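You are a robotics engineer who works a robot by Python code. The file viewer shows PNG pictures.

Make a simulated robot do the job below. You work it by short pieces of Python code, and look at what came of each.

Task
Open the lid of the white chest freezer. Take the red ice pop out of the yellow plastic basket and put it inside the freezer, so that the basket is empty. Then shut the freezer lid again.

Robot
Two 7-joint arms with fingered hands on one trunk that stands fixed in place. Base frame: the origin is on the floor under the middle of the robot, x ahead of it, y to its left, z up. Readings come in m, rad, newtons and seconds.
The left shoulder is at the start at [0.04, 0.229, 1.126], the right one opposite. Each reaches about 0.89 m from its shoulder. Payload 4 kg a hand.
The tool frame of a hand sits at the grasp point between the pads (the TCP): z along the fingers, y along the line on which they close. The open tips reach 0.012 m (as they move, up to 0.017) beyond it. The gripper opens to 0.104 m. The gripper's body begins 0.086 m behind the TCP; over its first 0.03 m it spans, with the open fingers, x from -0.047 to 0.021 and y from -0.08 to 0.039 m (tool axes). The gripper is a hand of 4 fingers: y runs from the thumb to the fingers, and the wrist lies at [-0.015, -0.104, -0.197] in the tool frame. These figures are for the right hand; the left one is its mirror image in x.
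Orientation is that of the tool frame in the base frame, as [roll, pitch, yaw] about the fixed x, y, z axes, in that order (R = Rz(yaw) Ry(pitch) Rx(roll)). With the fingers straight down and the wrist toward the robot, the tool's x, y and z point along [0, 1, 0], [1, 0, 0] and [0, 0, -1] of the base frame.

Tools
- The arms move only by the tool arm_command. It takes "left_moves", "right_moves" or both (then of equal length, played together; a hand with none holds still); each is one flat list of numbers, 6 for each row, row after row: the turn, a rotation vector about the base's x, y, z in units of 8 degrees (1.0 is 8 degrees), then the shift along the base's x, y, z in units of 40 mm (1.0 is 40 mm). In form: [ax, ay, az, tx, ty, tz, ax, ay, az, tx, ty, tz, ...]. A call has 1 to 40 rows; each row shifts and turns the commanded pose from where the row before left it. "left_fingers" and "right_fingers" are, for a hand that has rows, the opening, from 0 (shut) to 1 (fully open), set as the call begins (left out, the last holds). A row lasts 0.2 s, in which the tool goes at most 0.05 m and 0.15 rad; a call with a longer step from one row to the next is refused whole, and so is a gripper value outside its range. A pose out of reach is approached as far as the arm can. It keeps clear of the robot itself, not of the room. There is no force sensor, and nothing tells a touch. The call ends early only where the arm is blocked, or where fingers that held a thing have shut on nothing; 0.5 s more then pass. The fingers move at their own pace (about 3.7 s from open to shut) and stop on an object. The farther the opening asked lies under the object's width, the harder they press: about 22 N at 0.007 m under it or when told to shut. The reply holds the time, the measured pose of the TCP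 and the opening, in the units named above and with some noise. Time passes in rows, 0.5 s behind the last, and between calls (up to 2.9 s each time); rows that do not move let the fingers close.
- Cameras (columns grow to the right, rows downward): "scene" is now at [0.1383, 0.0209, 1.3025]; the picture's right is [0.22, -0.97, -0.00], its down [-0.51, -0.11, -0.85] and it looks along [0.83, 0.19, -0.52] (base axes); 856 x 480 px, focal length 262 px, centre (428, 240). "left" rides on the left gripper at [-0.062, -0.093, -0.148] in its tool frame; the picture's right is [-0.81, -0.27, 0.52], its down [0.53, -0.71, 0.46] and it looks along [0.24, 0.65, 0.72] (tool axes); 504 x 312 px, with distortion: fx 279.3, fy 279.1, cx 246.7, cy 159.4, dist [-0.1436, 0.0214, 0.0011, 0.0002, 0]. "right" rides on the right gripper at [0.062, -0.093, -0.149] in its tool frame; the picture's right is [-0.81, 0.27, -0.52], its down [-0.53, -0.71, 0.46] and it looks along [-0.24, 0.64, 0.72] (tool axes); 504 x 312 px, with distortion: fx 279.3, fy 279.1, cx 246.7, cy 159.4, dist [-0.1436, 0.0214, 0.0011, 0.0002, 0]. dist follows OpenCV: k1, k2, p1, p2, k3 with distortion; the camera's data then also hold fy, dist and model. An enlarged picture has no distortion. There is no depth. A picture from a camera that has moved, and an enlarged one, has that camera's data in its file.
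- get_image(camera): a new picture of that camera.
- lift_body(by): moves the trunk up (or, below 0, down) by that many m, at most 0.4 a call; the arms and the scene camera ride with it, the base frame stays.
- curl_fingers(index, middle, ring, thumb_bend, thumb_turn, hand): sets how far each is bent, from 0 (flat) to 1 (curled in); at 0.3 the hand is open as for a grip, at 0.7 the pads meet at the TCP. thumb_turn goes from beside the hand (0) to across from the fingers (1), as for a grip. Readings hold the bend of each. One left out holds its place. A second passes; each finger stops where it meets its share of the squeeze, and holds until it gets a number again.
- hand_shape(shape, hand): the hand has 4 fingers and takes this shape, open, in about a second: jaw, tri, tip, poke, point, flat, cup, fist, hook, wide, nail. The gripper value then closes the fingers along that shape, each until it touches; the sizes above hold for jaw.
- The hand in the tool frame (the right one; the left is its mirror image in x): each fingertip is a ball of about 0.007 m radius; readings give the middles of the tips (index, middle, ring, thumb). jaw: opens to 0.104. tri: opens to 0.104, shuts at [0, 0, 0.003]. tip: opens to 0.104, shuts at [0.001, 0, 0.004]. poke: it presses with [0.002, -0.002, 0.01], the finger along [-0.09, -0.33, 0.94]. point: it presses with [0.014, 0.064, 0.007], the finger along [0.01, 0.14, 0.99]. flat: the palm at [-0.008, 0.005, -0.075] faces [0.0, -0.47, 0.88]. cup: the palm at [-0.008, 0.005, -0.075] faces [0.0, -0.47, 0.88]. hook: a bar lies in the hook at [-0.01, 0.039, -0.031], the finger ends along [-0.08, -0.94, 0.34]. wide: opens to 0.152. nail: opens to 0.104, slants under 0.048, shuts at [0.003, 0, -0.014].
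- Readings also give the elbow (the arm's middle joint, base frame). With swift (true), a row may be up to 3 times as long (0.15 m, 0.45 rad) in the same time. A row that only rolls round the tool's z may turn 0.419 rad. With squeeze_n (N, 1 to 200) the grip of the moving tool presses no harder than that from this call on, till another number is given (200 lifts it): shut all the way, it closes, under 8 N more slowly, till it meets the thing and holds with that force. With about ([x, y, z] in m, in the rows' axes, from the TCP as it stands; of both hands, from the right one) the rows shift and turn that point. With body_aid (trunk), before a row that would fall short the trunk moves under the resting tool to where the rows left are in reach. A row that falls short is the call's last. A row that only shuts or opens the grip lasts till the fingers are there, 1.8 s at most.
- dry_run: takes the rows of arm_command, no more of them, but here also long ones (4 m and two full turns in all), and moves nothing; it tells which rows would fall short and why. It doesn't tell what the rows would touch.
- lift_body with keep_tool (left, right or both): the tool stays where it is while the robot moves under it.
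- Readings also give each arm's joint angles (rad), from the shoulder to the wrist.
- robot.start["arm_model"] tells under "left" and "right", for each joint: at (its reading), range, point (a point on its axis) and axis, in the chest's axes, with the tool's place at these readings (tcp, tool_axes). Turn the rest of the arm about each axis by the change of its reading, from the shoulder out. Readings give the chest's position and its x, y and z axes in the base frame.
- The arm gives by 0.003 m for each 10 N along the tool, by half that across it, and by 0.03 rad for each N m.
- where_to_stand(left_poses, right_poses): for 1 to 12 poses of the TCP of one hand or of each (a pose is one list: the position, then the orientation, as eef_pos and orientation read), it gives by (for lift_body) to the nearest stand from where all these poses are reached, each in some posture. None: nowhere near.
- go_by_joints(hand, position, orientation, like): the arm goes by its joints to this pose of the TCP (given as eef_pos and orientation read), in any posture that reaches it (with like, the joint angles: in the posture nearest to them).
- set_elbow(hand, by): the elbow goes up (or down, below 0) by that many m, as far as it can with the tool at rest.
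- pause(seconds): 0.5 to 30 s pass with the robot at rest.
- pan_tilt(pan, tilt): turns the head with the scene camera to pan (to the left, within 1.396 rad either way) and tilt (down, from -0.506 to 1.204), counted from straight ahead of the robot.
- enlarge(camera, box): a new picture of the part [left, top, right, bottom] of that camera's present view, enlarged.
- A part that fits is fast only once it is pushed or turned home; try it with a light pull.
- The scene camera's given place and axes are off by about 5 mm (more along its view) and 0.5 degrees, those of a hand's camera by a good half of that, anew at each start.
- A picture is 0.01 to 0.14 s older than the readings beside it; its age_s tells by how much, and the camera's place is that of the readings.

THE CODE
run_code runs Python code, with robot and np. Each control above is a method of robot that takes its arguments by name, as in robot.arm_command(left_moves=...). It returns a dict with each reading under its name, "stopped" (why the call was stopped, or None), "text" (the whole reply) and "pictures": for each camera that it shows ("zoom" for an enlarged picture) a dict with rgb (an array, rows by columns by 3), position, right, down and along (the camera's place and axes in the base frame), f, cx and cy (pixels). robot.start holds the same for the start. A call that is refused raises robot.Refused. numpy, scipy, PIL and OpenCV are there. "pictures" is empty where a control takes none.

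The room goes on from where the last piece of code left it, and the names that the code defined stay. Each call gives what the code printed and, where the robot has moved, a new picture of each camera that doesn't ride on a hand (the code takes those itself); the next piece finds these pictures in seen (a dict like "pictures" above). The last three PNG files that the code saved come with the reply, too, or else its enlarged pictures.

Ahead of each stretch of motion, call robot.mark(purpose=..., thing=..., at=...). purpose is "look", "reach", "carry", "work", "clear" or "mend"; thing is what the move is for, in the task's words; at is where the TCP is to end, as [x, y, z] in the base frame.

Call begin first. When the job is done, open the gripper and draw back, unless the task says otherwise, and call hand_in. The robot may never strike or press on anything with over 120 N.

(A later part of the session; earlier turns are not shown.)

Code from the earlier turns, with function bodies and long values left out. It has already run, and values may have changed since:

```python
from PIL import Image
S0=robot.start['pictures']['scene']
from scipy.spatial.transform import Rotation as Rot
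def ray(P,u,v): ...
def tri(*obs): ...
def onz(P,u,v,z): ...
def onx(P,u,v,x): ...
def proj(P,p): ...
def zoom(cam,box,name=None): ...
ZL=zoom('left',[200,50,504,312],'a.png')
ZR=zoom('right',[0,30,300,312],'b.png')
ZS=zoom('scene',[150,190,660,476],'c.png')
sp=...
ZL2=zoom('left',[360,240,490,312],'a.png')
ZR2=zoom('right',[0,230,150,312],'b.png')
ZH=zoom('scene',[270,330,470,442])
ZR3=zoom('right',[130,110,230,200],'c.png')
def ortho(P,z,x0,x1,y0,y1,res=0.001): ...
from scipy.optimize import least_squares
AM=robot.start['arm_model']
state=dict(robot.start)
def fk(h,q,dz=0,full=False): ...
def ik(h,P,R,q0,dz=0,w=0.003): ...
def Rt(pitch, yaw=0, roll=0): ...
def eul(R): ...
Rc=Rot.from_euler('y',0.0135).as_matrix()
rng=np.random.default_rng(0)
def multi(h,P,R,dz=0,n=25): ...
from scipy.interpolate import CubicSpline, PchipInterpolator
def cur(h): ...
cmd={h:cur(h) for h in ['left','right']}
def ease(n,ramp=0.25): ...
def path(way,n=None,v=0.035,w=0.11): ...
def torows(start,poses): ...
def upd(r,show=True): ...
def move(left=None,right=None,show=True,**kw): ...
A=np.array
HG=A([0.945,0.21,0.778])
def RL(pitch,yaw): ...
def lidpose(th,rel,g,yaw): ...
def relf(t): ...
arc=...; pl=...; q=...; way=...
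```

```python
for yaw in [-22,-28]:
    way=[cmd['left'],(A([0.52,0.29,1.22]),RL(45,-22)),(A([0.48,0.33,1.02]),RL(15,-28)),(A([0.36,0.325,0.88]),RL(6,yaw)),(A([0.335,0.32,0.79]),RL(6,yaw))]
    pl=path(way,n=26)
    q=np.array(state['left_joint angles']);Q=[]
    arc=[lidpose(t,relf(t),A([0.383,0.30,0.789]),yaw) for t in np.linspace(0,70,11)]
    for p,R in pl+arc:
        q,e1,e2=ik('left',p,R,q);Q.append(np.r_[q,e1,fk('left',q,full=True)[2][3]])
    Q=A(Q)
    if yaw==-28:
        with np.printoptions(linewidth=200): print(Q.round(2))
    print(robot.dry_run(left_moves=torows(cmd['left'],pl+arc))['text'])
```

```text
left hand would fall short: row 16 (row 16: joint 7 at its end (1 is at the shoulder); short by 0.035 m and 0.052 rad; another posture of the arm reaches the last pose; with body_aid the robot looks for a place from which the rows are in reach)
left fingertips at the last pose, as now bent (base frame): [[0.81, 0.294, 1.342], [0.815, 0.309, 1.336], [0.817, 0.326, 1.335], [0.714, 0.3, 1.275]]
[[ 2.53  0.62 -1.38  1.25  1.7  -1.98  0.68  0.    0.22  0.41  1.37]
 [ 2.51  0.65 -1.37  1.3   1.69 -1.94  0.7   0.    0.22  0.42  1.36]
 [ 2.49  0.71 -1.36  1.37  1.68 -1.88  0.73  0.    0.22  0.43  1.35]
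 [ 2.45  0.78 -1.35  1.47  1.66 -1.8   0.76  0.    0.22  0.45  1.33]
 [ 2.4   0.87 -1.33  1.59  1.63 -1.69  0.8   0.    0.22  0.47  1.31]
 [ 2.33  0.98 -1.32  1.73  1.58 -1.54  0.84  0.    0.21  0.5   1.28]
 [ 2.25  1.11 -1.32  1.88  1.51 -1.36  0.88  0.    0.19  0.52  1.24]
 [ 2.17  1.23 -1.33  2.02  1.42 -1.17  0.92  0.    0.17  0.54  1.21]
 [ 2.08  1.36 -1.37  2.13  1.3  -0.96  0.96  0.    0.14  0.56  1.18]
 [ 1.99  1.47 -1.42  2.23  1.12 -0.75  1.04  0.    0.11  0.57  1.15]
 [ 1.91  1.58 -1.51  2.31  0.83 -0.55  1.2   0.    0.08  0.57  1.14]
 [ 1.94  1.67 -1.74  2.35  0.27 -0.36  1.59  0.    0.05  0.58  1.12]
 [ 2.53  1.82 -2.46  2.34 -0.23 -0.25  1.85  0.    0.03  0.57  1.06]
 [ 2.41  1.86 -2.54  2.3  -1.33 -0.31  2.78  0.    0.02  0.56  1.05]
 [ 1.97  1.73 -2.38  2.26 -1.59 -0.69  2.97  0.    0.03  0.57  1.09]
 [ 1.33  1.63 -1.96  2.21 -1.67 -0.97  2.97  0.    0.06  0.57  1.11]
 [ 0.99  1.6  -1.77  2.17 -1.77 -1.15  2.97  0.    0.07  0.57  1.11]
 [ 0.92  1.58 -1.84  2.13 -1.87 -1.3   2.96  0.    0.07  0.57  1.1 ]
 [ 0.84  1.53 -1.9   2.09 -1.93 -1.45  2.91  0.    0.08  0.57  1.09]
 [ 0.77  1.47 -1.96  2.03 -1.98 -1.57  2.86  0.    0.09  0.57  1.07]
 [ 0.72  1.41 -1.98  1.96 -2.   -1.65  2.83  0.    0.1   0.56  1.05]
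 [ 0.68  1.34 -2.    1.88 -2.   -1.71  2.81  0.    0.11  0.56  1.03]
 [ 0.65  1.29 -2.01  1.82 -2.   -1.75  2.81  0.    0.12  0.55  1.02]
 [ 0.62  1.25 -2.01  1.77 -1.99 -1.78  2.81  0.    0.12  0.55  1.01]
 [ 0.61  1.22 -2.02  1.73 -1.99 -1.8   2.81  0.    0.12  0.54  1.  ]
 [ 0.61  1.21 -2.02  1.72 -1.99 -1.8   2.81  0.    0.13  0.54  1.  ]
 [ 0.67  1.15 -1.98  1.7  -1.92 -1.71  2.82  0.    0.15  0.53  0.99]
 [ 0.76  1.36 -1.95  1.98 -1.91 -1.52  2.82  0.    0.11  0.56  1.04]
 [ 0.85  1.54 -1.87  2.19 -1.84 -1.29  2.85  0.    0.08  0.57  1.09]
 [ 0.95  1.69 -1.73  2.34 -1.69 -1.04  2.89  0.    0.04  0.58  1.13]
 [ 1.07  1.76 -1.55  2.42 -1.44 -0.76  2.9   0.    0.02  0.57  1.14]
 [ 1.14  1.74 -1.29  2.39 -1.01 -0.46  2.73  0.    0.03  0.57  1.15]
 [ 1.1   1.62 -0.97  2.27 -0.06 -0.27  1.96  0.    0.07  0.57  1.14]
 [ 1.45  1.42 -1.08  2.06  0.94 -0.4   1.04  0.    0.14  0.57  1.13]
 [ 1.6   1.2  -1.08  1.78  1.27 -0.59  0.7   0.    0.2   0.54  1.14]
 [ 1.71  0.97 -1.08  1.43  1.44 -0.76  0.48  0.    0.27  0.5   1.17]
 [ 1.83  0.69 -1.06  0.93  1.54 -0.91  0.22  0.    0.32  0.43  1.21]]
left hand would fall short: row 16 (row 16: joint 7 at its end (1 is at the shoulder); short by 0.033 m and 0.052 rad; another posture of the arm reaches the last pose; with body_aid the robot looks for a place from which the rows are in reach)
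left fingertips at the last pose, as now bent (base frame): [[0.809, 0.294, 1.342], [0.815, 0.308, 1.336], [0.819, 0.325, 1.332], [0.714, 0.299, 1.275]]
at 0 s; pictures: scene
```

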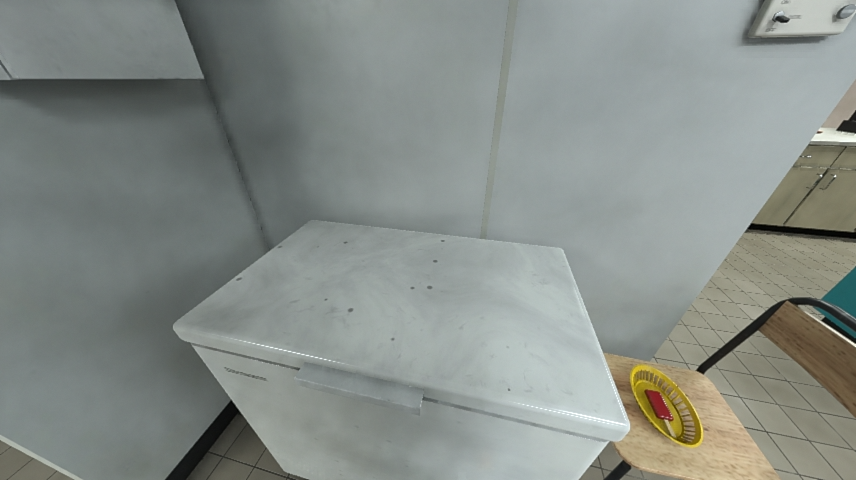

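```python
for dz,yaw,gy in [(0.17,0,0.28),(0.17,-8,0.28),(0.13,-10,0.29),(0.0,-22,0.30)]:
    D=A([0,0,dz])
    way=[cmd['left'],(A([0.56,0.27,1.2]),RL(42,-8)),(A([0.52,0.29,1.03]),RL(15,min(yaw,-8))),(A([0.36,gy+0.01,0.88])-D,RL(6,yaw)),(A([0.335,gy+0.005,0.79])-D,RL(6,yaw))]
    pl=path(way,n=26)
    q=np.array(state['left_joint angles']);Q=[]
    arc=[lidpose(t,relf(t),A([0.386,gy,0.789]),yaw) for t in np.linspace(0,70,11)]
    arc=[(p-D,R) for p,R in arc]
    for p,R in pl+arc:
        q,e1,e2=ik('left',p,R,q);Q.append(np.r_[q,e1,fk('left',q,full=True)[2][3]])
    Q=A(Q)
    with np.printoptions(linewidth=200): print(dz,yaw,'\n',Q[:26].min(0).round(2),'\n',Q[:26].max(0).round(2),'\n',Q[-11:].round(2))
    print(robot.dry_run(left_moves=torows(cmd['left'],pl+arc))['text'])
```

```text
0.17 0 
 [ 0.18  0.62 -2.06  1.08 -1.71 -1.98  0.68  0.    0.1   0.41  0.83] 
 [ 2.52  1.46 -1.36  2.43  1.69 -0.88  2.65  0.    0.23  0.57  1.37] 
 [[ 0.25  0.59 -1.62  1.02 -1.67 -1.9   2.69  0.    0.12  0.4   0.83]
 [ 0.3   0.83 -1.64  1.49 -1.68 -1.79  2.47  0.    0.12  0.46  0.88]
 [ 0.36  1.01 -1.63  1.82 -1.63 -1.67  2.32  0.    0.12  0.5   0.93]
 [ 0.44  1.15 -1.59  2.08 -1.52 -1.54  2.21  0.    0.12  0.53  0.97]
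 [ 0.56  1.26 -1.52  2.28 -1.3  -1.39  2.09  0.    0.13  0.55  1.01]
 [ 0.72  1.33 -1.41  2.41 -0.96 -1.24  1.95  0.    0.13  0.56  1.04]
 [ 0.92  1.33 -1.3   2.42 -0.53 -1.11  1.76  0.    0.15  0.56  1.06]
 [ 1.14  1.26 -1.23  2.31 -0.11 -1.03  1.53  0.    0.18  0.55  1.08]
 [ 1.33  1.14 -1.22  2.11  0.24 -0.99  1.29  0.    0.22  0.53  1.09]
 [ 1.48  0.99 -1.23  1.83  0.51 -0.97  1.06  0.    0.27  0.5   1.11]
 [ 1.59  0.8  -1.24  1.47  0.73 -0.94  0.81  0.    0.32  0.46  1.14]]
every row is in reach
left fingertips at the last pose, as now bent (base frame): [[0.812, 0.274, 1.167], [0.814, 0.291, 1.167], [0.812, 0.308, 1.171], [0.715, 0.28, 1.102]]
0.17 -8 
 [ 0.23  0.62 -2.08  1.05 -1.73 -1.98  0.68  0.    0.11  0.41  0.84] 
 [ 2.52  1.46 -1.36  2.43  1.69 -0.88  2.75  0.    0.23  0.57  1.37] 
 [[ 0.29  0.62 -1.72  0.98 -1.7  -1.9   2.8   0.    0.13  0.4   0.84]
 [ 0.37  0.86 -1.74  1.46 -1.72 -1.77  2.59  0.    0.14  0.47  0.89]
 [ 0.45  1.05 -1.73  1.79 -1.68 -1.64  2.47  0.    0.13  0.51  0.94]
 [ 0.54  1.2  -1.69  2.05 -1.57 -1.48  2.38  0.    0.13  0.54  0.99]
 [ 0.65  1.32 -1.62  2.25 -1.38 -1.3   2.29  0.    0.12  0.56  1.03]
 [ 0.81  1.41 -1.51  2.37 -1.05 -1.1   2.17  0.    0.12  0.56  1.07]
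 [ 1.    1.41 -1.4   2.38 -0.61 -0.93  1.97  0.    0.13  0.56  1.08]
 [ 1.23  1.34 -1.35  2.28 -0.15 -0.82  1.69  0.    0.16  0.56  1.09]
 [ 1.44  1.21 -1.36  2.08  0.27 -0.78  1.41  0.    0.2   0.54  1.11]
 [ 1.6   1.05 -1.4   1.8   0.6  -0.76  1.14  0.    0.25  0.51  1.13]
 [ 1.7   0.86 -1.41  1.45  0.91 -0.75  0.85  0.    0.3   0.47  1.16]]
every row is in reach
left fingertips at the last pose, as now bent (base frame): [[0.812, 0.274, 1.168], [0.814, 0.29, 1.166], [0.814, 0.308, 1.167], [0.715, 0.28, 1.102]]
0.13 -10 
 [ 0.31  0.62 -2.11  1.25 -1.75 -1.98  0.68  0.    0.12  0.41  0.87] 
 [ 2.52  1.47 -1.37  2.41  1.69 -0.85  2.68  0.    0.23  0.57  1.37] 
 [[ 0.38  0.76 -1.81  1.22 -1.7  -1.89  2.73  0.    0.14  0.45  0.87]
 [ 0.47  0.98 -1.83  1.62 -1.72 -1.77  2.57  0.    0.14  0.5   0.93]
 [ 0.55  1.16 -1.81  1.93 -1.67 -1.61  2.48  0.    0.13  0.53  0.98]
 [ 0.65  1.31 -1.76  2.16 -1.56 -1.44  2.41  0.    0.12  0.55  1.03]
 [ 0.78  1.44 -1.67  2.33 -1.34 -1.23  2.34  0.    0.11  0.57  1.07]
 [ 0.94  1.51 -1.53  2.42 -0.98 -1.    2.21  0.    0.1   0.57  1.09]
 [ 1.13  1.49 -1.4   2.4  -0.49 -0.82  1.96  0.    0.11  0.57  1.1 ]
 [ 1.36  1.38 -1.36  2.27  0.02 -0.74  1.63  0.    0.15  0.56  1.11]
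 [ 1.56  1.24 -1.38  2.05  0.43 -0.73  1.32  0.    0.2   0.54  1.13]
 [ 1.7   1.06 -1.42  1.75  0.77 -0.73  1.04  0.    0.25  0.52  1.15]
 [ 1.77  0.85 -1.41  1.38  1.07 -0.75  0.73  0.    0.3   0.47  1.18]]
every row is in reach
left fingertips at the last pose, as now bent (base frame): [[0.811, 0.284, 1.208], [0.814, 0.3, 1.205], [0.815, 0.318, 1.207], [0.714, 0.29, 1.142]]
0.0 -22 
 [ 0.72  0.62 -2.2   1.25 -1.91 -1.98  0.68  0.    0.09  0.41  0.99] 
 [ 2.53  1.52 -1.38  2.38  1.69 -0.71  2.72  0.    0.23  0.57  1.37] 
 [[ 0.79  1.11 -2.15  1.74 -1.81 -1.8   2.7   0.    0.17  0.53  0.99]
 [ 0.91  1.32 -2.13  2.02 -1.81 -1.59  2.68  0.    0.13  0.56  1.04]
 [ 1.01  1.52 -2.05  2.24 -1.74 -1.34  2.69  0.    0.08  0.57  1.09]
 [ 1.12  1.67 -1.91  2.4  -1.58 -1.06  2.71  0.    0.04  0.57  1.12]
 [ 1.24  1.75 -1.7   2.47 -1.27 -0.78  2.65  0.    0.02  0.57  1.13]
 [ 1.3   1.72 -1.43  2.45 -0.72 -0.53  2.37  0.    0.03  0.57  1.14]
 [ 1.41  1.59 -1.25  2.31  0.1  -0.42  1.74  0.    0.08  0.57  1.13]
 [ 1.65  1.41 -1.28  2.1   0.76 -0.51  1.18  0.    0.14  0.56  1.14]
 [ 1.78  1.21 -1.29  1.82  1.11 -0.62  0.86  0.    0.2   0.54  1.16]
 [ 1.85  0.99 -1.28  1.47  1.35 -0.74  0.59  0.    0.26  0.5   1.19]
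 [ 1.91  0.71 -1.23  0.98  1.51 -0.87  0.29  0.    0.32  0.43  1.22]]
every row is in reach
left fingertips at the last pose, as now bent (base frame): [[0.81, 0.293, 1.339], [0.815, 0.309, 1.334], [0.818, 0.326, 1.332], [0.714, 0.299, 1.273]]
at 0 s; pictures: scene
```

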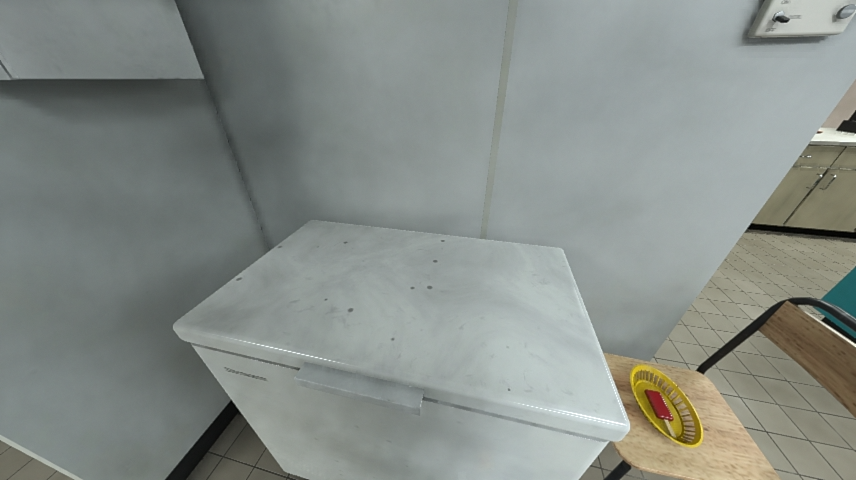

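```python
YAW=-8;GY=0.292
pre=A([0.335,GY+0.006,0.789])
robot.mark(purpose='reach',thing='freezer lid handle',at=pre.tolist())
r=upd(robot.lift_body(by=0.14))
cmd={h:cur(h) for h in ['left','right']}
S1=robot.get_image(camera='scene')['pictures']['scene']
def boxat(P,p,w):
    u,v=proj(P,p);H,W=P['rgb'].shape[:2];h=w*H/W
    l=float(np.clip(u-w/2,0,W-w));t=float(np.clip(v-h/2,0,H-h));return [int(l),int(t),int(l+w),int(t+h)]
ZH1=zoom('scene',boxat(S1,[0.39,0.215,0.8],170),'a.png')
way=[cmd['left'],(A([0.56,0.27,1.34]),RL(42,-8)),(A([0.52,0.295,1.16]),RL(15,-9)),(A([0.36,GY+0.01,0.90]),RL(6,YAW)),(pre,RL(6,YAW))]
pl=path(way);print(len(pl))
d=robot.dry_run(left_moves=torows(cmd['left'],pl))['text'];print(d)
if d.startswith('every row'):
    move(left=pl,left_fingers=0.6)
    L1=robot.get_image(camera='left')['pictures']['left']
    Image.fromarray(L1['rgb']).resize((1008,624),Image.LANCZOS).save('b.png')
    S2=robot.get_image(camera='scene')['pictures']['scene']
    ZH2=zoom('scene',boxat(S2,[0.36,0.28,0.8],170),'c.png')
```

```text
t: 2.2
left_eef_pos: [0.4445, 0.2325, 1.5647]
left_orientation: [-3.141, -0.001, 1.572]
left_finger_gap: 0.1035
left_shape: jaw
left_bend: [0.3, 0.3, 0.3, 0.3, 0.97]
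left_fingertips: [[-0.0062, 0.0587, 0.0027], [0.0109, 0.0586, 0.0034], [0.0277, 0.0602, -0.0001], [0.0003, -0.0594, 0.0024]]
left_joint angles: [2.485, 0.613, -1.3, 1.251, 1.649, -2.032, 0.686]
left_elbow: [0.2158, 0.4024, 1.5079]
right_eef_pos: [0.4307, -0.1478, 1.6506]
right_orientation: [-3.14, 0.002, 1.569]
right_finger_gap: 0.1037
right_shape: jaw
right_bend: [0.3, 0.3, 0.3, 0.3, 0.97]
right_fingertips: [[0.0058, 0.0578, 0.003], [-0.0109, 0.0596, 0.0029], [-0.0276, 0.0587, 0.0003], [0.0, -0.0587, 0.0026]]
right_joint angles: [2.712, 0.208, -1.534, 0.656, -1.377, 2.026, -2.641]
right_elbow: [0.1862, -0.2701, 1.5798]
trunk travel left (down, up): [-0.472, 0.035]
chest position: [0.0176, 0.0003, 1.2682]
chest axes: [[0.9999, -0.0003, -0.0136], [0.0003, 1.0, 0.0002], [0.0136, -0.0002, 0.9999]]
head pan, tilt: [0.227, 0.538]
34
every row is in reach
left fingertips at the last pose, as now bent (base frame): [[0.341, 0.292, 0.848], [0.344, 0.309, 0.849], [0.343, 0.326, 0.85], [0.329, 0.298, 0.732]]
t: 10.1
left_eef_pos: [0.3342, 0.2986, 0.7902]
left_orientation: [1.674, 0.016, 1.433]
left_finger_gap: 0.0637
left_shape: jaw
left_bend: [0.46, 0.46, 0.46, 0.45, 0.99]
left_fingertips: [[-0.0059, 0.0379, 0.0048], [0.0108, 0.0382, 0.0034], [0.0272, 0.0395, -0.0001], [0.0005, -0.0391, 0.0033]]
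left_joint angles: [0.143, 0.78, -1.571, 1.229, -1.864, -1.888, 2.707]
left_elbow: [0.0761, 0.4499, 1.0013]
right_eef_pos: [0.4288, -0.1475, 1.6509]
right_orientation: [-3.14, 0.002, 1.569]
right_finger_gap: 0.1037
right_shape: jaw
right_bend: [0.3, 0.3, 0.3, 0.3, 0.97]
right_fingertips: [[0.0058, 0.0578, 0.003], [-0.0109, 0.0596, 0.0029], [-0.0276, 0.0587, 0.0003], [0.0, -0.0587, 0.0026]]
right_joint angles: [2.714, 0.202, -1.536, 0.642, -1.379, 2.028, -2.649]
right_elbow: [0.1818, -0.266, 1.58]
left joints allow a turn about the tool's z of: [2.269, -0.349]
trunk travel left (down, up): [-0.472, 0.035]
chest position: [0.0164, -0.0002, 1.2662]
chest axes: [[0.9999, 0.0, -0.0132], [0.0, 1.0, 0.0], [0.0132, 0.0, 0.9999]]
head pan, tilt: [0.227, 0.538]
left err [-0.0008  0.0006  0.0012] [-0.0015 -0.0003  0.0011] stopped None
at 10 s; pictures: scene, a.png, b.png, c.png
```

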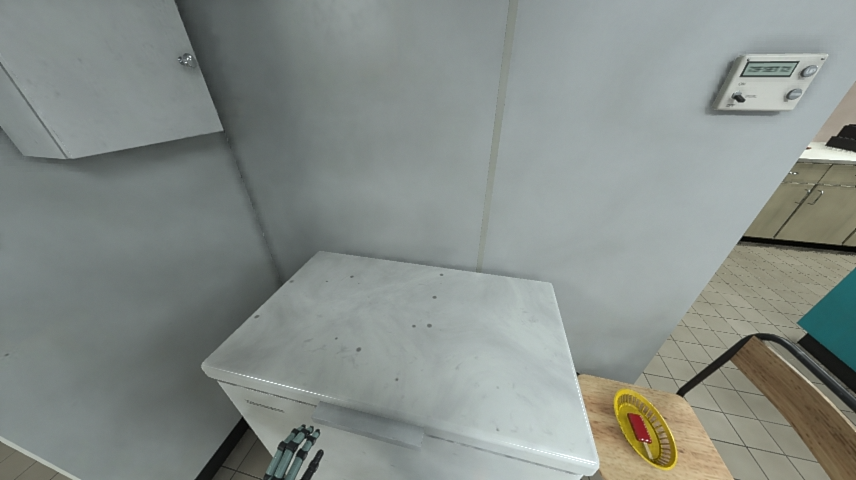

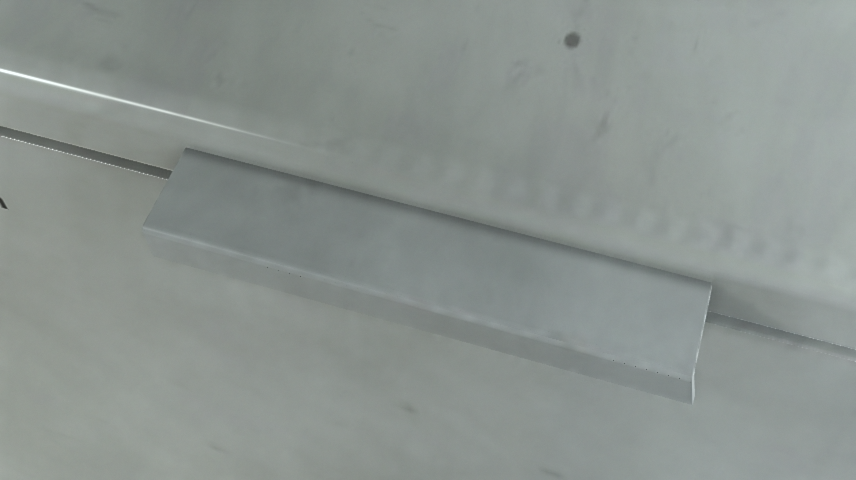

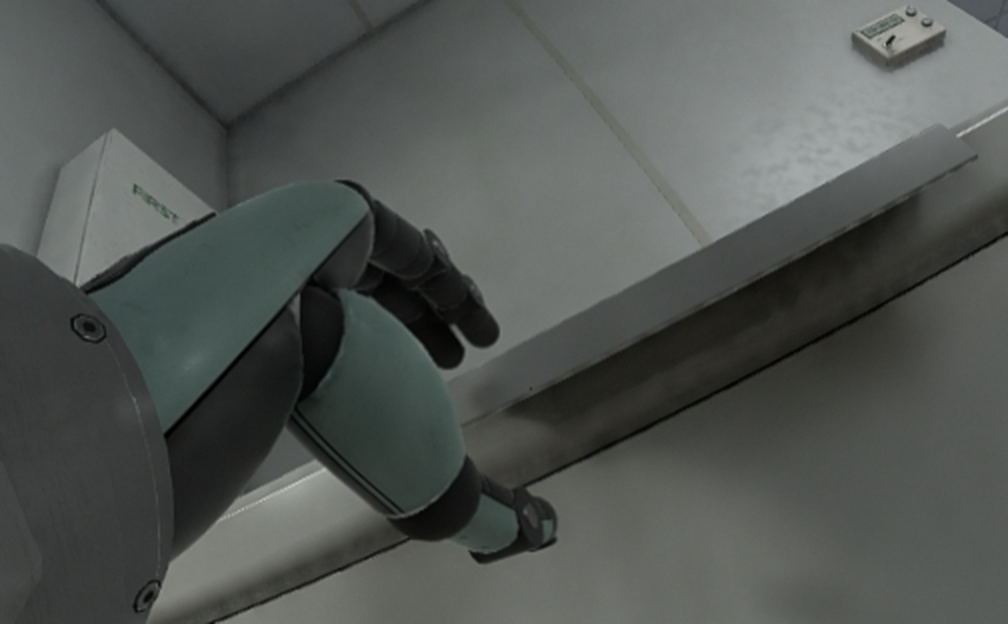

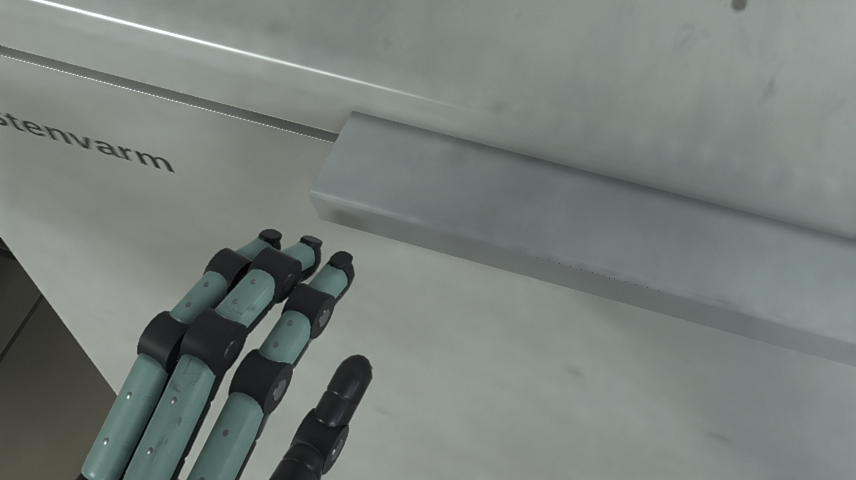

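```python
print(tri((L1,938/2-.25,123/2-.25),(ZH1,694,379),(ZH,641,337)))
print(tri((L1,977/2-.25,156/2-.25),(ZH1,693,403),(ZH,641,366)))
def tips(h):
    p,R=cur(h);return A([p+R@A(t) for t in state[h+'_fingertips']])
for t in tips('left'): print(t,proj(ZH2,t),proj(L1,t)*2)
for x in [0.366,0.370,0.374]:
    print(x,'top',onx(L1,520/2,343/2,x),'bot',onx(L1,540/2,390/2,x),'lid bottom',onx(L1,600/2,450/2,x+0.035))
print([onz(ZH2,*uv,0.80) for uv in [(352,112),(311,190)]])
```

```text
(array([0.3572, 0.0882, 0.8306]), [0.003847400061309943, 0.0020249649150198795, 0.0018288034069579718])
(array([0.3568, 0.0887, 0.809 ]), [0.0037697846644099992, 0.0017055132297491558, 0.002069968489118011])
[0.3421 0.2922 0.8275] [368.0634 250.8763] [490.7672 342.4913]
[0.343  0.3089 0.8277] [332.9902 237.8816] [453.4844 363.0139]
[0.342  0.3256 0.8291] [294.823 228.926] [414.3296 378.3662]
[0.3334 0.2986 0.751 ] [381.0658 352.3772] [541.3174 543.1751]
0.366 top [0.366  0.2854 0.8358] bot [0.366  0.2855 0.8122] lid bottom [0.401  0.2768 0.7908]
0.37 top [0.37   0.2859 0.8382] bot [0.37   0.286  0.8141] lid bottom [0.405  0.2772 0.7921]
0.374 top [0.374  0.2865 0.8406] bot [0.374  0.2866 0.8161] lid bottom [0.409  0.2775 0.7934]
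[array([0.4006, 0.3434, 0.8   ]), array([0.3668, 0.3423, 0.8   ])]
at 10 s; pictures: none, as the robot has not moved
```

```python
ZLf=zoom('left',[170,150,370,290]);ZLh=zoom('left',[384,0,504,90])
Image.fromarray(np.hstack([ZLf['rgb'],ZLh['rgb']])).save('a.png')
ZS2=zoom('scene',[190,235,620,480],'b.png')
ZB=zoom('scene',[700,40,850,125])
R1=robot.get_image(camera='right')['pictures']['right']
ZRb=zoom('right',[360,70,480,160])
im=np.zeros((480+313,1008,3),'u1');im[:480,:856]=ZB['rgb'];im[480:480+312,:504]=R1['rgb'];im[480:480+ZRb['rgb'].shape[0],504:]=ZRb['rgb']
Image.fromarray(im).save('c.png')
for t in tips('left'): print(proj(ZLf,t))
```

```text
[195.3332  45.3125]
[156.0983  66.9492]
[114.6569  83.282 ]
[249.6522 261.951 ]
at 10 s; pictures: a.png, b.png, c.png
```

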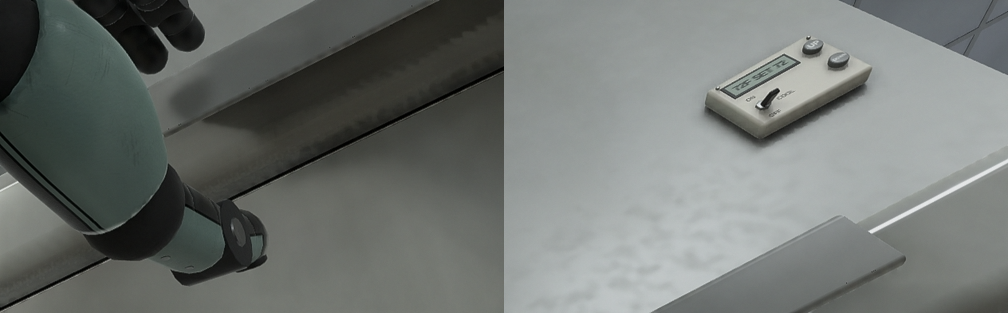

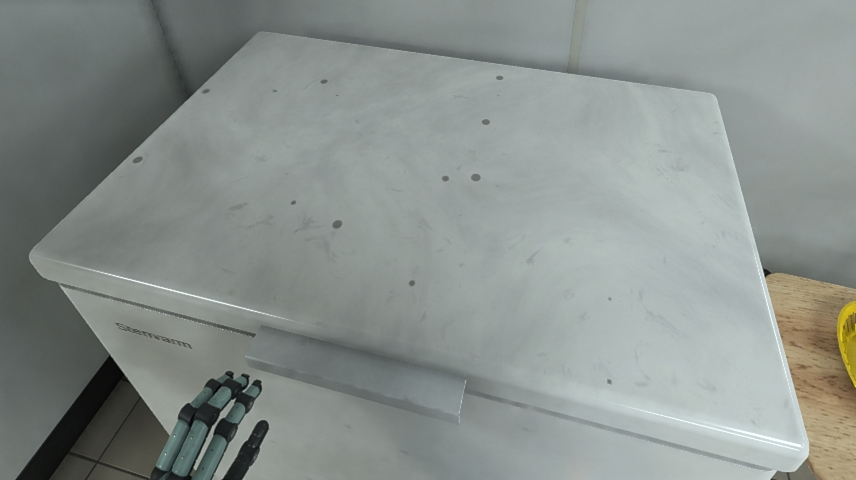

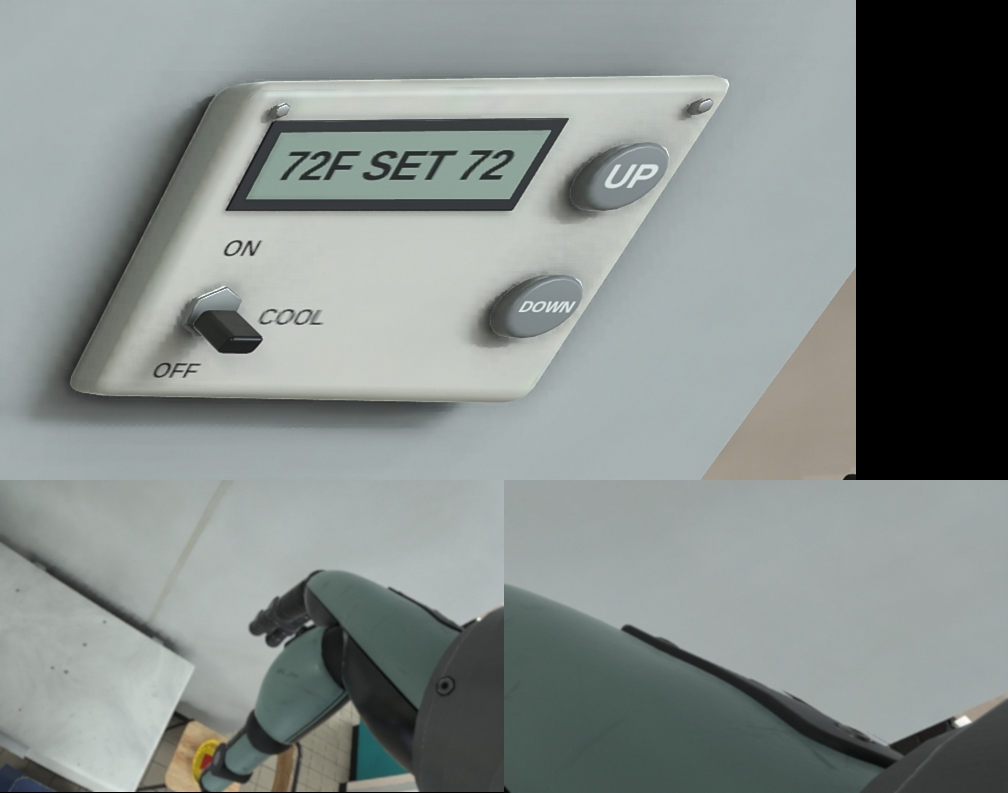

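```python
def corr(P,x):
    M=np.c_[P['right'],P['down'],P['along']];M2=M@Rot.from_rotvec(x[3:]).as_matrix()
    Q=dict(P);Q['position']=P['position']+M@x[:3];Q['right'],Q['down'],Q['along']=M2.T;return Q
s2={'a':(475.8,177.3),'b':(445.4,178.6),'c':(485.9,122),'d':(499.8,77.7),'e':(337.2,224.2),'f':(411.8,283.2),'g':(324,81.5)}
OBS={k:[('s',ZS,v[0],1),('l',ZL,v[1],1),('r',ZR,v[2],1),('s',ZS2,s2[k],1)] for k,v in sp.items()}
OBS['h']=[('s',ZS,(602.4,335.3),1),('s',ZS2,(609.3,381.6),1),('r',ZR2,(295,164),2)]
OBS['i']=[('s',ZS,(149.5,149.5),1),('s',ZS2,(137.6,160),1),('l',ZL,(168.5,279),1)]
OBS['root']=[('s',ZH,(659,254),3),('s',ZH1,(711,283),3),('l',ZL2,(304,146),3),('r',ZR2,(111,121),3)]
OBS['top']=[('s',ZH,(641,337),3),('s',ZH1,(694,379),3),('l',ZLh,(838-504,216),3),('l',ZL2,(342,195),4),('r',ZR2,(80,160),4)]
OBS['bot']=[('s',ZH,(641,366),3),('s',ZH1,(693,403),3),('l',ZLh,(905-504,258),3)]
OBS['Ltop']=[('s',ZH,(105,206),3),('s',ZH1,(144,226),3),('s',ZH2,(311,190),3)]
OBS['disp']=[('s',ZB,(400,165),4),('l',ZLh,(761-504,76),2)]
OBS['down']=[('s',ZB,(545,307),4),('l',ZLh,(838-504,59),2),('s',S0,(847,11),1.5)]
keys=list(OBS)
def ba(OBS):
    keys=list(OBS)
    X0=np.concatenate([tri(*[(P,*uv) for _,P,uv,_ in OBS[k]])[0] for k in keys])
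    def f(x):
        c={'s':x[:6],'l':x[6:12],'r':x[12:18]};res=[x[:6]/A([.005,.005,.008,.009,.009,.009]),x[6:12]/A([.003]*3+[.005]*3),x[12:18]/A([.003]*3+[.005]*3)]
        for i,k in enumerate(keys):
            for cam,P,uv,s in OBS[k]: res.append((proj(corr(P,c[cam]),x[18+3*i:21+3*i])-A(uv))/s)
        return np.concatenate(res)
    s=least_squares(f,np.r_[np.zeros(18),X0],x_scale=0.01)
    sd=np.sqrt(np.diag(np.linalg.inv(s.jac.T@s.jac)))
    print('cost',s.cost,len(s.fun)-len(s.x));print(s.x[:18].reshape(3,6))
    for i,k in enumerate(keys): print(k,s.x[18+3*i:21+3*i],sd[18+3*i:21+3*i])
    return {'s':s.x[:6],'l':s.x[6:12],'r':s.x[12:18]},{k:s.x[18+3*i:21+3*i] for i,k in enumerate(keys)}
CC,PT=ba(OBS)
for t in tips('left'): print(proj(corr(ZH2,CC['s']),t),proj(corr(ZLf,CC['l']),t))
L1c=corr(L1,CC['l'])
for x in [0.356,0.36]:
    print(x,'top',onx(L1c,520/2,343/2,x),'bot',onx(L1c,540/2,390/2,x),'lid bottom',onx(L1c,600/2,450/2,x+0.035))
print('index',tri((corr(ZH2,CC['s']),342,265),(corr(ZLf,CC['l']),187,34)),'middle',tri((corr(ZH2,CC['s']),310,249),(corr(ZLf,CC['l']),150,57)))
```

```text
cost 5.150579120708406 63
[[ 0.0031 -0.0045  0.01   -0.0019  0.0052 -0.0022]
 [ 0.0011  0.0017 -0.003  -0.0003  0.0053  0.0003]
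 [-0.0014 -0.0002 -0.0009 -0.0002 -0.0044  0.0001]]
a [0.6405 0.1263 0.851 ] [0.0037 0.0032 0.0049]
b [0.6284 0.1682 0.8512] [0.0036 0.0032 0.0049]
c [0.753  0.1346 0.8514] [0.0048 0.0034 0.0055]
d [0.8687 0.1327 0.8513] [0.0062 0.0037 0.0062]
e [0.5255 0.2864 0.8512] [0.003  0.0035 0.0047]
f [0.4724 0.1661 0.8507] [0.0026 0.0029 0.0042]
g [0.7892 0.4375 0.8505] [0.0057 0.0054 0.0066]
h [ 0.4198 -0.0606  0.8508] [0.0027 0.0028 0.0049]
i [0.5613 0.625  0.8494] [0.0045 0.0072 0.007 ]
root [0.3984 0.0833 0.8325] [0.0024 0.0027 0.0041]
top [0.366  0.0825 0.8318] [0.0017 0.0026 0.0025]
bot [0.3656 0.0826 0.8097] [0.0017 0.0026 0.0024]
Ltop [0.3684 0.3236 0.8263] [0.0048 0.0063 0.011 ]
disp [ 0.9864 -0.5602  1.4609] [0.0077 0.0077 0.0042]
down [ 0.9791 -0.6274  1.4141] [0.0072 0.0081 0.0041]
[340.9823 277.0034] [189.1776  40.1761]
[305.2946 263.6205] [150.5204  61.6127]
[266.3545 254.4783] [109.6303  77.8137]
[355.1758 378.4368] [241.6286 251.2455]
0.356 top [0.356  0.2824 0.8265] bot [0.356  0.2826 0.804 ] lid bottom [0.391  0.2744 0.784 ]
0.36 top [0.36   0.283  0.8289] bot [0.36   0.2831 0.8059] lid bottom [0.395  0.2747 0.7853]
index (array([0.3445, 0.2924, 0.8319]), [0.00016856551100865084, 0.00016856551100860763]) middle (array([0.3466, 0.3089, 0.8316]), [0.0006511095867276913, 0.0006511095867277552])
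at 10 s; pictures: none, as the robot has not moved
```

```python
cs=lambda P:corr(P,CC['s']);cl=lambda P:corr(P,CC['l']);cr=lambda P:corr(P,CC['r'])
print('back',onz(cs(ZS2),500,63,0.849),onz(cs(ZS2),716,95,0.849),onz(cr(ZR3),300,172,0.845),onz(cr(ZR3),358,211,0.845))
for z in [0.80,0.82,0.84]: print('hinge',onz(cr(ZR3),201,103,z),onz(cr(ZR3),238,124,z),onz(cl(ZL),325,59.5,z))
GY=0.28
G=A([0.381,GY,0.820])
robot.mark(purpose='reach',thing='freezer lid handle',at=G.tolist())
pl=path([cmd['left'],(A([0.347,0.288,0.815]),RL(6,YAW)),(G,RL(6,YAW))],n=8)
move(left=pl,left_fingers=0.5,show=False)
La=robot.get_image(camera='left')['pictures']['left']
move(left=[cmd['left']],left_fingers=0.0,squeeze_n=20)
L2=robot.get_image(camera='left')['pictures']['left']
ZLg=zoom('left',[170,150,370,290])
Image.fromarray(np.vstack([np.hstack([La['rgb'],L2['rgb']]),np.hstack([ZLg['rgb']]*2)])).save('a.png')
ZH3=zoom('scene',boxat(S2,[0.37,0.28,0.82],130),'c.png')
```

```text
back [0.915  0.1406 0.849 ] [ 0.9094 -0.2415  0.849 ] [ 0.9192 -0.1662  0.845 ] [ 0.9159 -0.2397  0.845 ]
hinge [ 0.9598 -0.0424  0.8   ] [ 0.9622 -0.0869  0.8   ] [ 0.9603 -0.0959  0.8   ]
hinge [ 0.9454 -0.0434  0.82  ] [ 0.9476 -0.0868  0.82  ] [ 0.9445 -0.089   0.82  ]
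hinge [ 0.9309 -0.0443  0.84  ] [ 0.9331 -0.0867  0.84  ] [ 0.9287 -0.0821  0.84  ]
left err [-0.0025 -0.0001  0.0012] [-0.0024  0.0008 -0.0029] stopped None
t: 14.0
left_eef_pos: [0.3817, 0.2806, 0.8222]
left_orientation: [1.665, 0.012, 1.433]
left_finger_gap: 0.0168
left_shape: jaw
left_bend: [0.65, 0.64, 0.65, 0.63, 1.0]
left_fingertips: [[-0.0061, 0.0144, 0.003], [0.0109, 0.0155, 0.0044], [0.0274, 0.0148, -0.0003], [-0.0001, -0.0139, 0.0019]]
left_joint angles: [0.218, 0.819, -1.541, 1.361, -1.857, -1.778, 2.635]
left_elbow: [0.0946, 0.4609, 1.0134]
right_eef_pos: [0.4293, -0.1478, 1.6507]
right_orientation: [-3.14, 0.002, 1.569]
right_finger_gap: 0.1037
right_shape: jaw
right_bend: [0.3, 0.3, 0.3, 0.3, 0.97]
right_fingertips: [[0.0058, 0.0578, 0.003], [-0.0109, 0.0596, 0.0029], [-0.0276, 0.0587, 0.0003], [0.0, -0.0587, 0.0026]]
right_joint angles: [2.714, 0.202, -1.536, 0.642, -1.379, 2.028, -2.649]
right_elbow: [0.1818, -0.266, 1.58]
left joints allow a turn about the tool's z of: [2.094, -0.524]
trunk travel left (down, up): [-0.472, 0.035]
chest position: [0.0169, -0.0005, 1.2662]
chest axes: [[0.9999, 0.0001, -0.0136], [-0.0001, 1.0, 0.0002], [0.0136, -0.0002, 0.9999]]
head pan, tilt: [0.227, 0.538]
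left err [0.0007 0.0006 0.0022] [ 0.0012 -0.0098  0.0012] stopped None
at 14 s; pictures: scene, a.png, c.png
```

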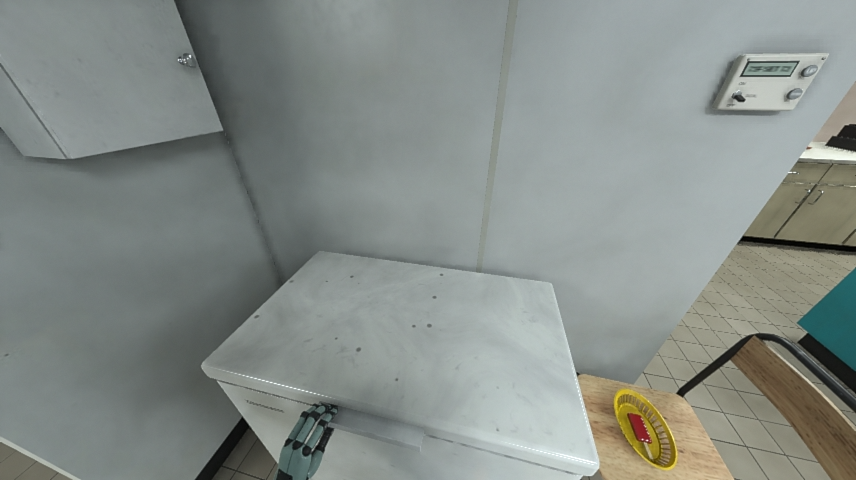

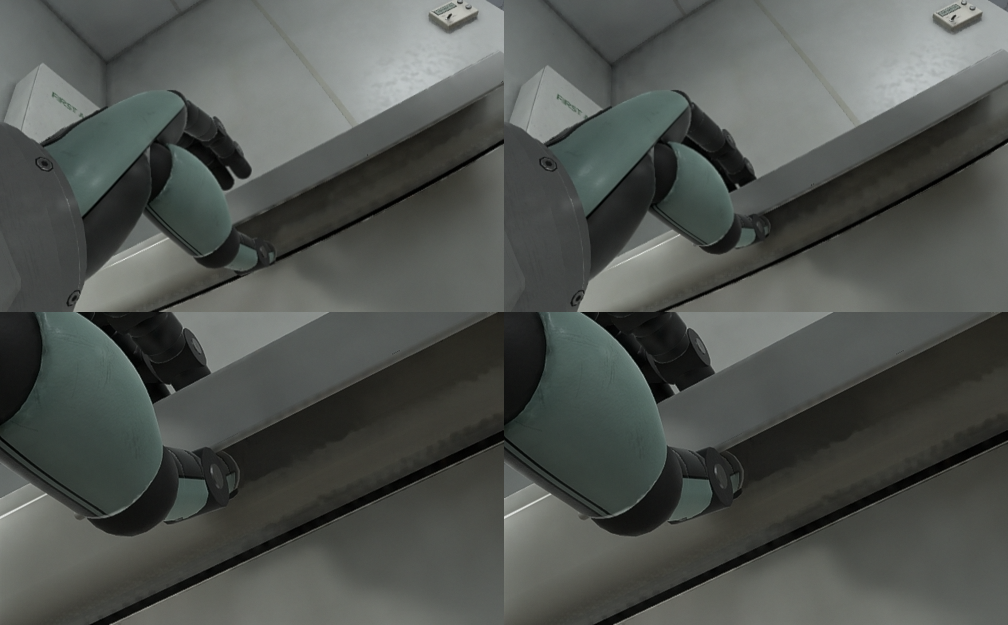

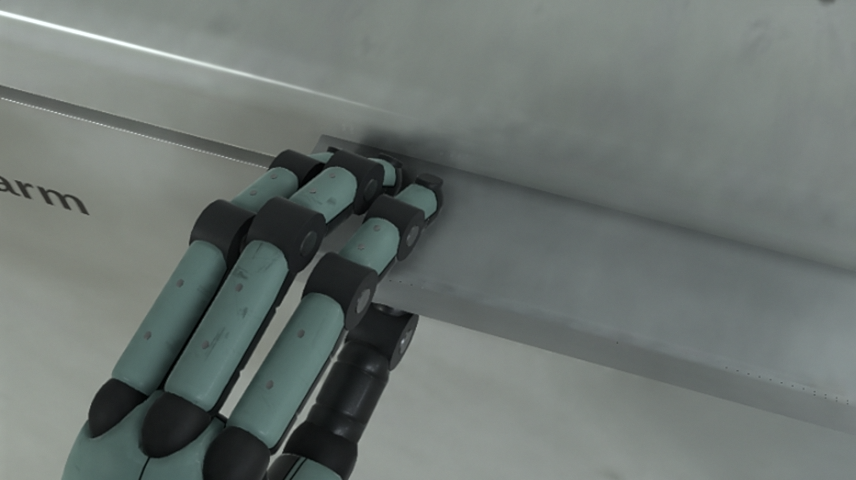

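```python
HG=A([0.928,0.21,0.797])
def relf(t): return np.interp(t,[0,35,70],[6,-4,-8])
def LP(t): return lidpose(t,relf(t),G,YAW)
print(robot.dry_run(left_moves=torows(cmd['left'],[LP(t) for t in np.linspace(2,72,36)]))['text'])
robot.mark(purpose='work',thing='freezer lid',at=LP(20)[0].tolist())
ths=[0.3,0.8,1.5,2.4,3.6,5.2,7.2,9.5,12,14.5,16.7,18.4,19.5,20]
move(left=[LP(t) for t in ths])
L3=robot.get_image(camera='left')['pictures']['left']
ZLg3=zoom('left',[170,150,370,290])
Image.fromarray(np.vstack([np.hstack([L2['rgb'],L3['rgb']]),np.hstack([ZLg['rgb'],ZLg3['rgb']])])).save('a.png')
S3=robot.get_image(camera='scene')['pictures']['scene']
ZH4=zoom('scene',boxat(S3,cur('left')[0]+[0,-0.07,0],240),'c.png')
ZS3=zoom('scene',[200,190,620,425],'b.png')
```

```text
every row is in reach
left fingertips at the last pose, as now bent (base frame): [[0.792, 0.274, 1.33], [0.795, 0.291, 1.327], [0.794, 0.308, 1.329], [0.767, 0.28, 1.318]]
t: 17.2
left_eef_pos: [0.4215, 0.2805, 1.0079]
left_orientation: [1.917, 0.049, 1.44]
left_finger_gap: 0.016
left_shape: jaw
left_bend: [0.67, 0.66, 0.66, 0.63, 1.0]
left_fingertips: [[-0.0056, 0.0118, 0.0031], [0.0115, 0.0123, 0.0027], [0.0268, 0.0139, -0.001], [-0.0001, -0.0139, 0.0019]]
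left_joint angles: [0.37, 1.326, -1.45, 2.255, -1.517, -1.354, 2.304]
left_elbow: [0.0831, 0.5569, 1.1636]
right_eef_pos: [0.4312, -0.1479, 1.6515]
right_orientation: [-3.14, 0.004, 1.569]
right_finger_gap: 0.1037
right_shape: jaw
right_bend: [0.3, 0.3, 0.3, 0.3, 0.97]
right_fingertips: [[0.0058, 0.0578, 0.003], [-0.0109, 0.0596, 0.0029], [-0.0276, 0.0587, 0.0003], [0.0, -0.0587, 0.0026]]
right_joint angles: [2.714, 0.206, -1.534, 0.651, -1.379, 2.028, -2.644]
right_elbow: [0.1822, -0.27, 1.5783]
left joints allow a turn about the tool's z of: [1.92, -1.571]
trunk travel left (down, up): [-0.472, 0.035]
chest position: [0.0186, 0.0007, 1.2672]
chest axes: [[0.9999, 0.0001, -0.0146], [-0.0001, 1.0, -0.0001], [0.0146, 0.0001, 0.9999]]
head pan, tilt: [0.227, 0.538]
left err [-0.0004  0.0005  0.0022] [-0.0013 -0.0045  0.0005] stopped None
at 17 s; pictures: scene, a.png, c.png, b.png
```

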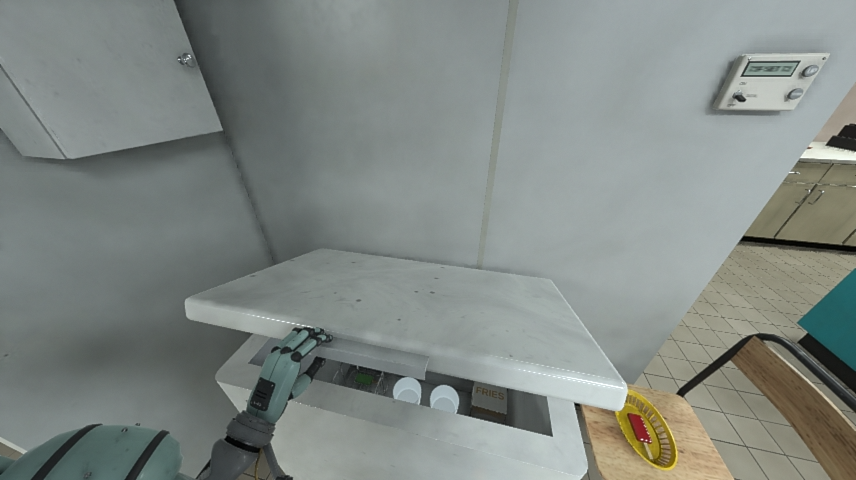

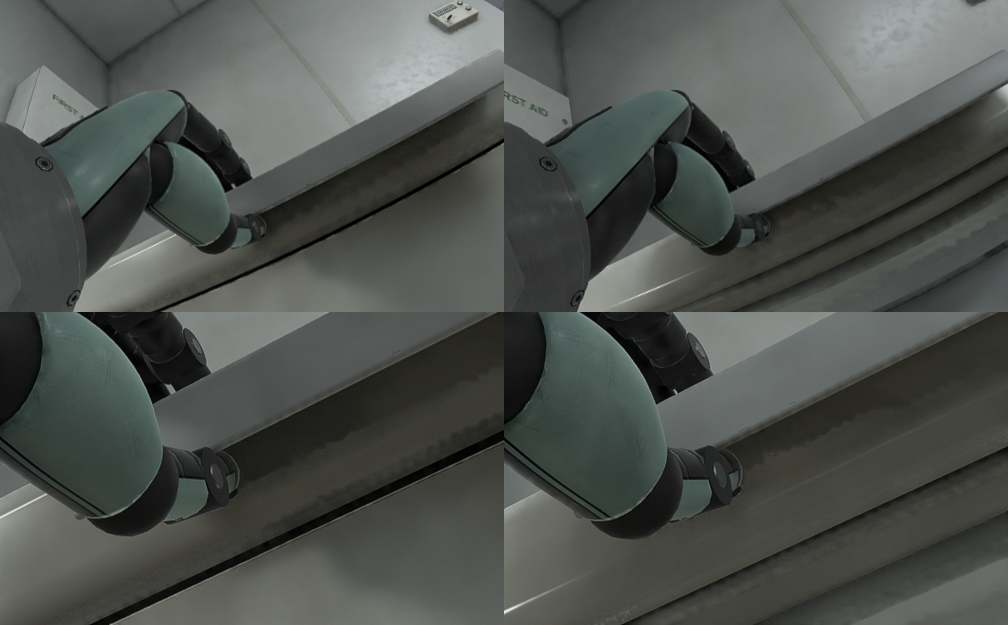

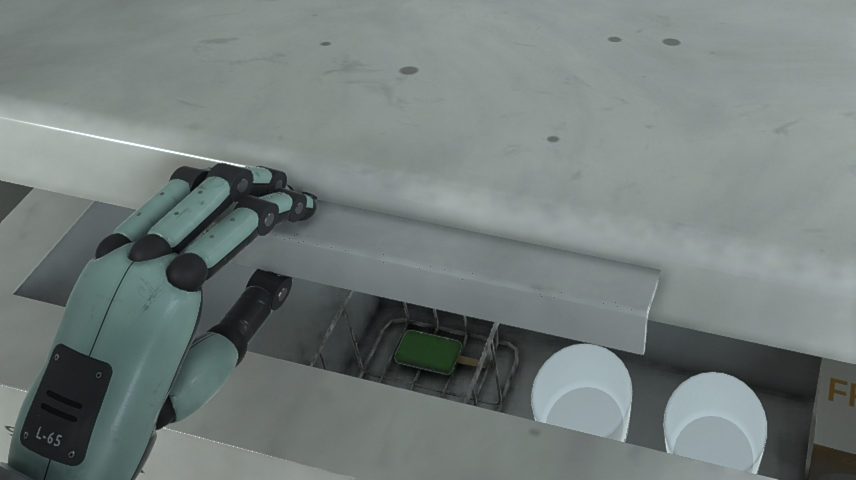

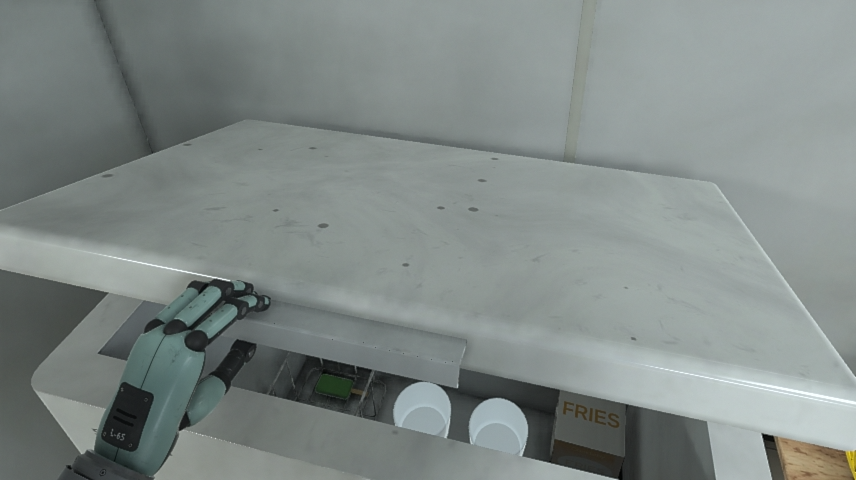

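```python
ob=[('a',ZH4,(671.5,42)),('b',ZH4,(615,39.4)),('e',ZH4,(408.6,70.5)),('f',ZH4,(553,139.2)),('root',ZH4,(660,270)),('bot',ZH4,(644,353)),('c',ZS3,(482,180.8)),('d',ZS3,(495,158.7)),('g',ZS3,(312.7,148.2)),('h',ZS3,(633.2,339)),('i',ZS3,(107,175.6))]
def f(x):
    H=A([x[0],0,x[1]]);Rr=Rot.from_euler('y',x[2])
    return np.concatenate([proj(cs(P),H+Rr.apply(PT[k]-H))-uv for k,P,uv in ob])
s=least_squares(f,[0.93,0.8,0.35]);print(s.x,np.degrees(s.x[2]),s.fun.round(1))
print(S2['position'],S3['position'],S2['along'],S3['along'])
```

```text
[0.9234 0.7985 0.3488] 19.982511621045443 [ 0.1  0.  -0.3 -0.   0.1 -0.5  0.1  0.1  0.2 -0.3  0.   0.4  0.1 -0.3
 -0.1  0.1  0.   0.2  0.3 -0.1  0.   0.6]
[0.1399 0.0209 1.443 ] [0.1417 0.021  1.4434] [ 0.8305  0.1929 -0.5226] [ 0.8297  0.1929 -0.5237]
at 17 s; pictures: none, as the robot has not moved
```

```python
HG=A([0.924,0.21,0.7985])
def relf(t): return np.interp(t,[0,35,75],[6,-4,-9])
ths=20+55*ease(24,0.2)
pl=[LP(t) for t in ths]
d=robot.dry_run(left_moves=torows(cmd['left'],pl))['text'];print(d)
if d.startswith('every row'):
    robot.mark(purpose='work',thing='freezer lid',at=LP(75)[0].tolist())
    move(left=pl)
    L4=robot.get_image(camera='left')['pictures']['left']
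    ZLg4=zoom('left',[170,150,370,290])
    Image.fromarray(np.vstack([np.hstack([L3['rgb'],L4['rgb']]),np.hstack([ZLg3['rgb'],ZLg4['rgb']])])).save('a.png')
    S4=robot.get_image(camera='scene')['pictures']['scene']
    ZH5=zoom('scene',boxat(S4,cur('left')[0]+[0,-0.07,0],170),'c.png')
    ZS4=zoom('scene',[200,250,610,480],'b.png')
```

```text
every row is in reach
left fingertips at the last pose, as now bent (base frame): [[0.814, 0.275, 1.333], [0.816, 0.291, 1.331], [0.816, 0.307, 1.333], [0.79, 0.28, 1.323]]
t: 22.4
left_eef_pos: [0.8048, 0.2791, 1.3283]
left_orientation: [2.716, 0.126, 1.508]
left_finger_gap: 0.0152
left_shape: jaw
left_bend: [0.68, 0.67, 0.67, 0.64, 1.0]
left_fingertips: [[-0.0056, 0.0118, 0.0031], [0.0112, 0.0118, 0.0025], [0.0273, 0.0129, -0.0008], [-0.001, -0.0098, 0.0011]]
left_joint angles: [1.71, 0.579, -1.105, 0.977, 1.1, -1.018, 0.386]
left_elbow: [0.3382, 0.3954, 1.3218]
right_eef_pos: [0.4314, -0.1476, 1.6516]
right_orientation: [-3.14, 0.004, 1.569]
right_finger_gap: 0.1037
right_shape: jaw
right_bend: [0.3, 0.3, 0.3, 0.3, 0.97]
right_fingertips: [[0.0058, 0.0578, 0.003], [-0.0109, 0.0596, 0.0029], [-0.0276, 0.0587, 0.0003], [0.0, -0.0587, 0.0026]]
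right_joint angles: [2.716, 0.202, -1.536, 0.642, -1.379, 2.03, -2.649]
right_elbow: [0.1818, -0.2703, 1.5821]
left joints allow a turn about the tool's z of: [0.524, -1.047]
trunk travel left (down, up): [-0.472, 0.035]
chest position: [0.0187, 0.001, 1.2655]
chest axes: [[0.9999, 0.0, -0.015], [0.0, 1.0, -0.0003], [0.015, 0.0003, 0.9999]]
head pan, tilt: [0.227, 0.538]
left err [ 0.0006 -0.0009 -0.0003] [ 0.0013 -0.0031 -0.0053] stopped None
at 22 s; pictures: scene, a.png, c.png, b.png
```

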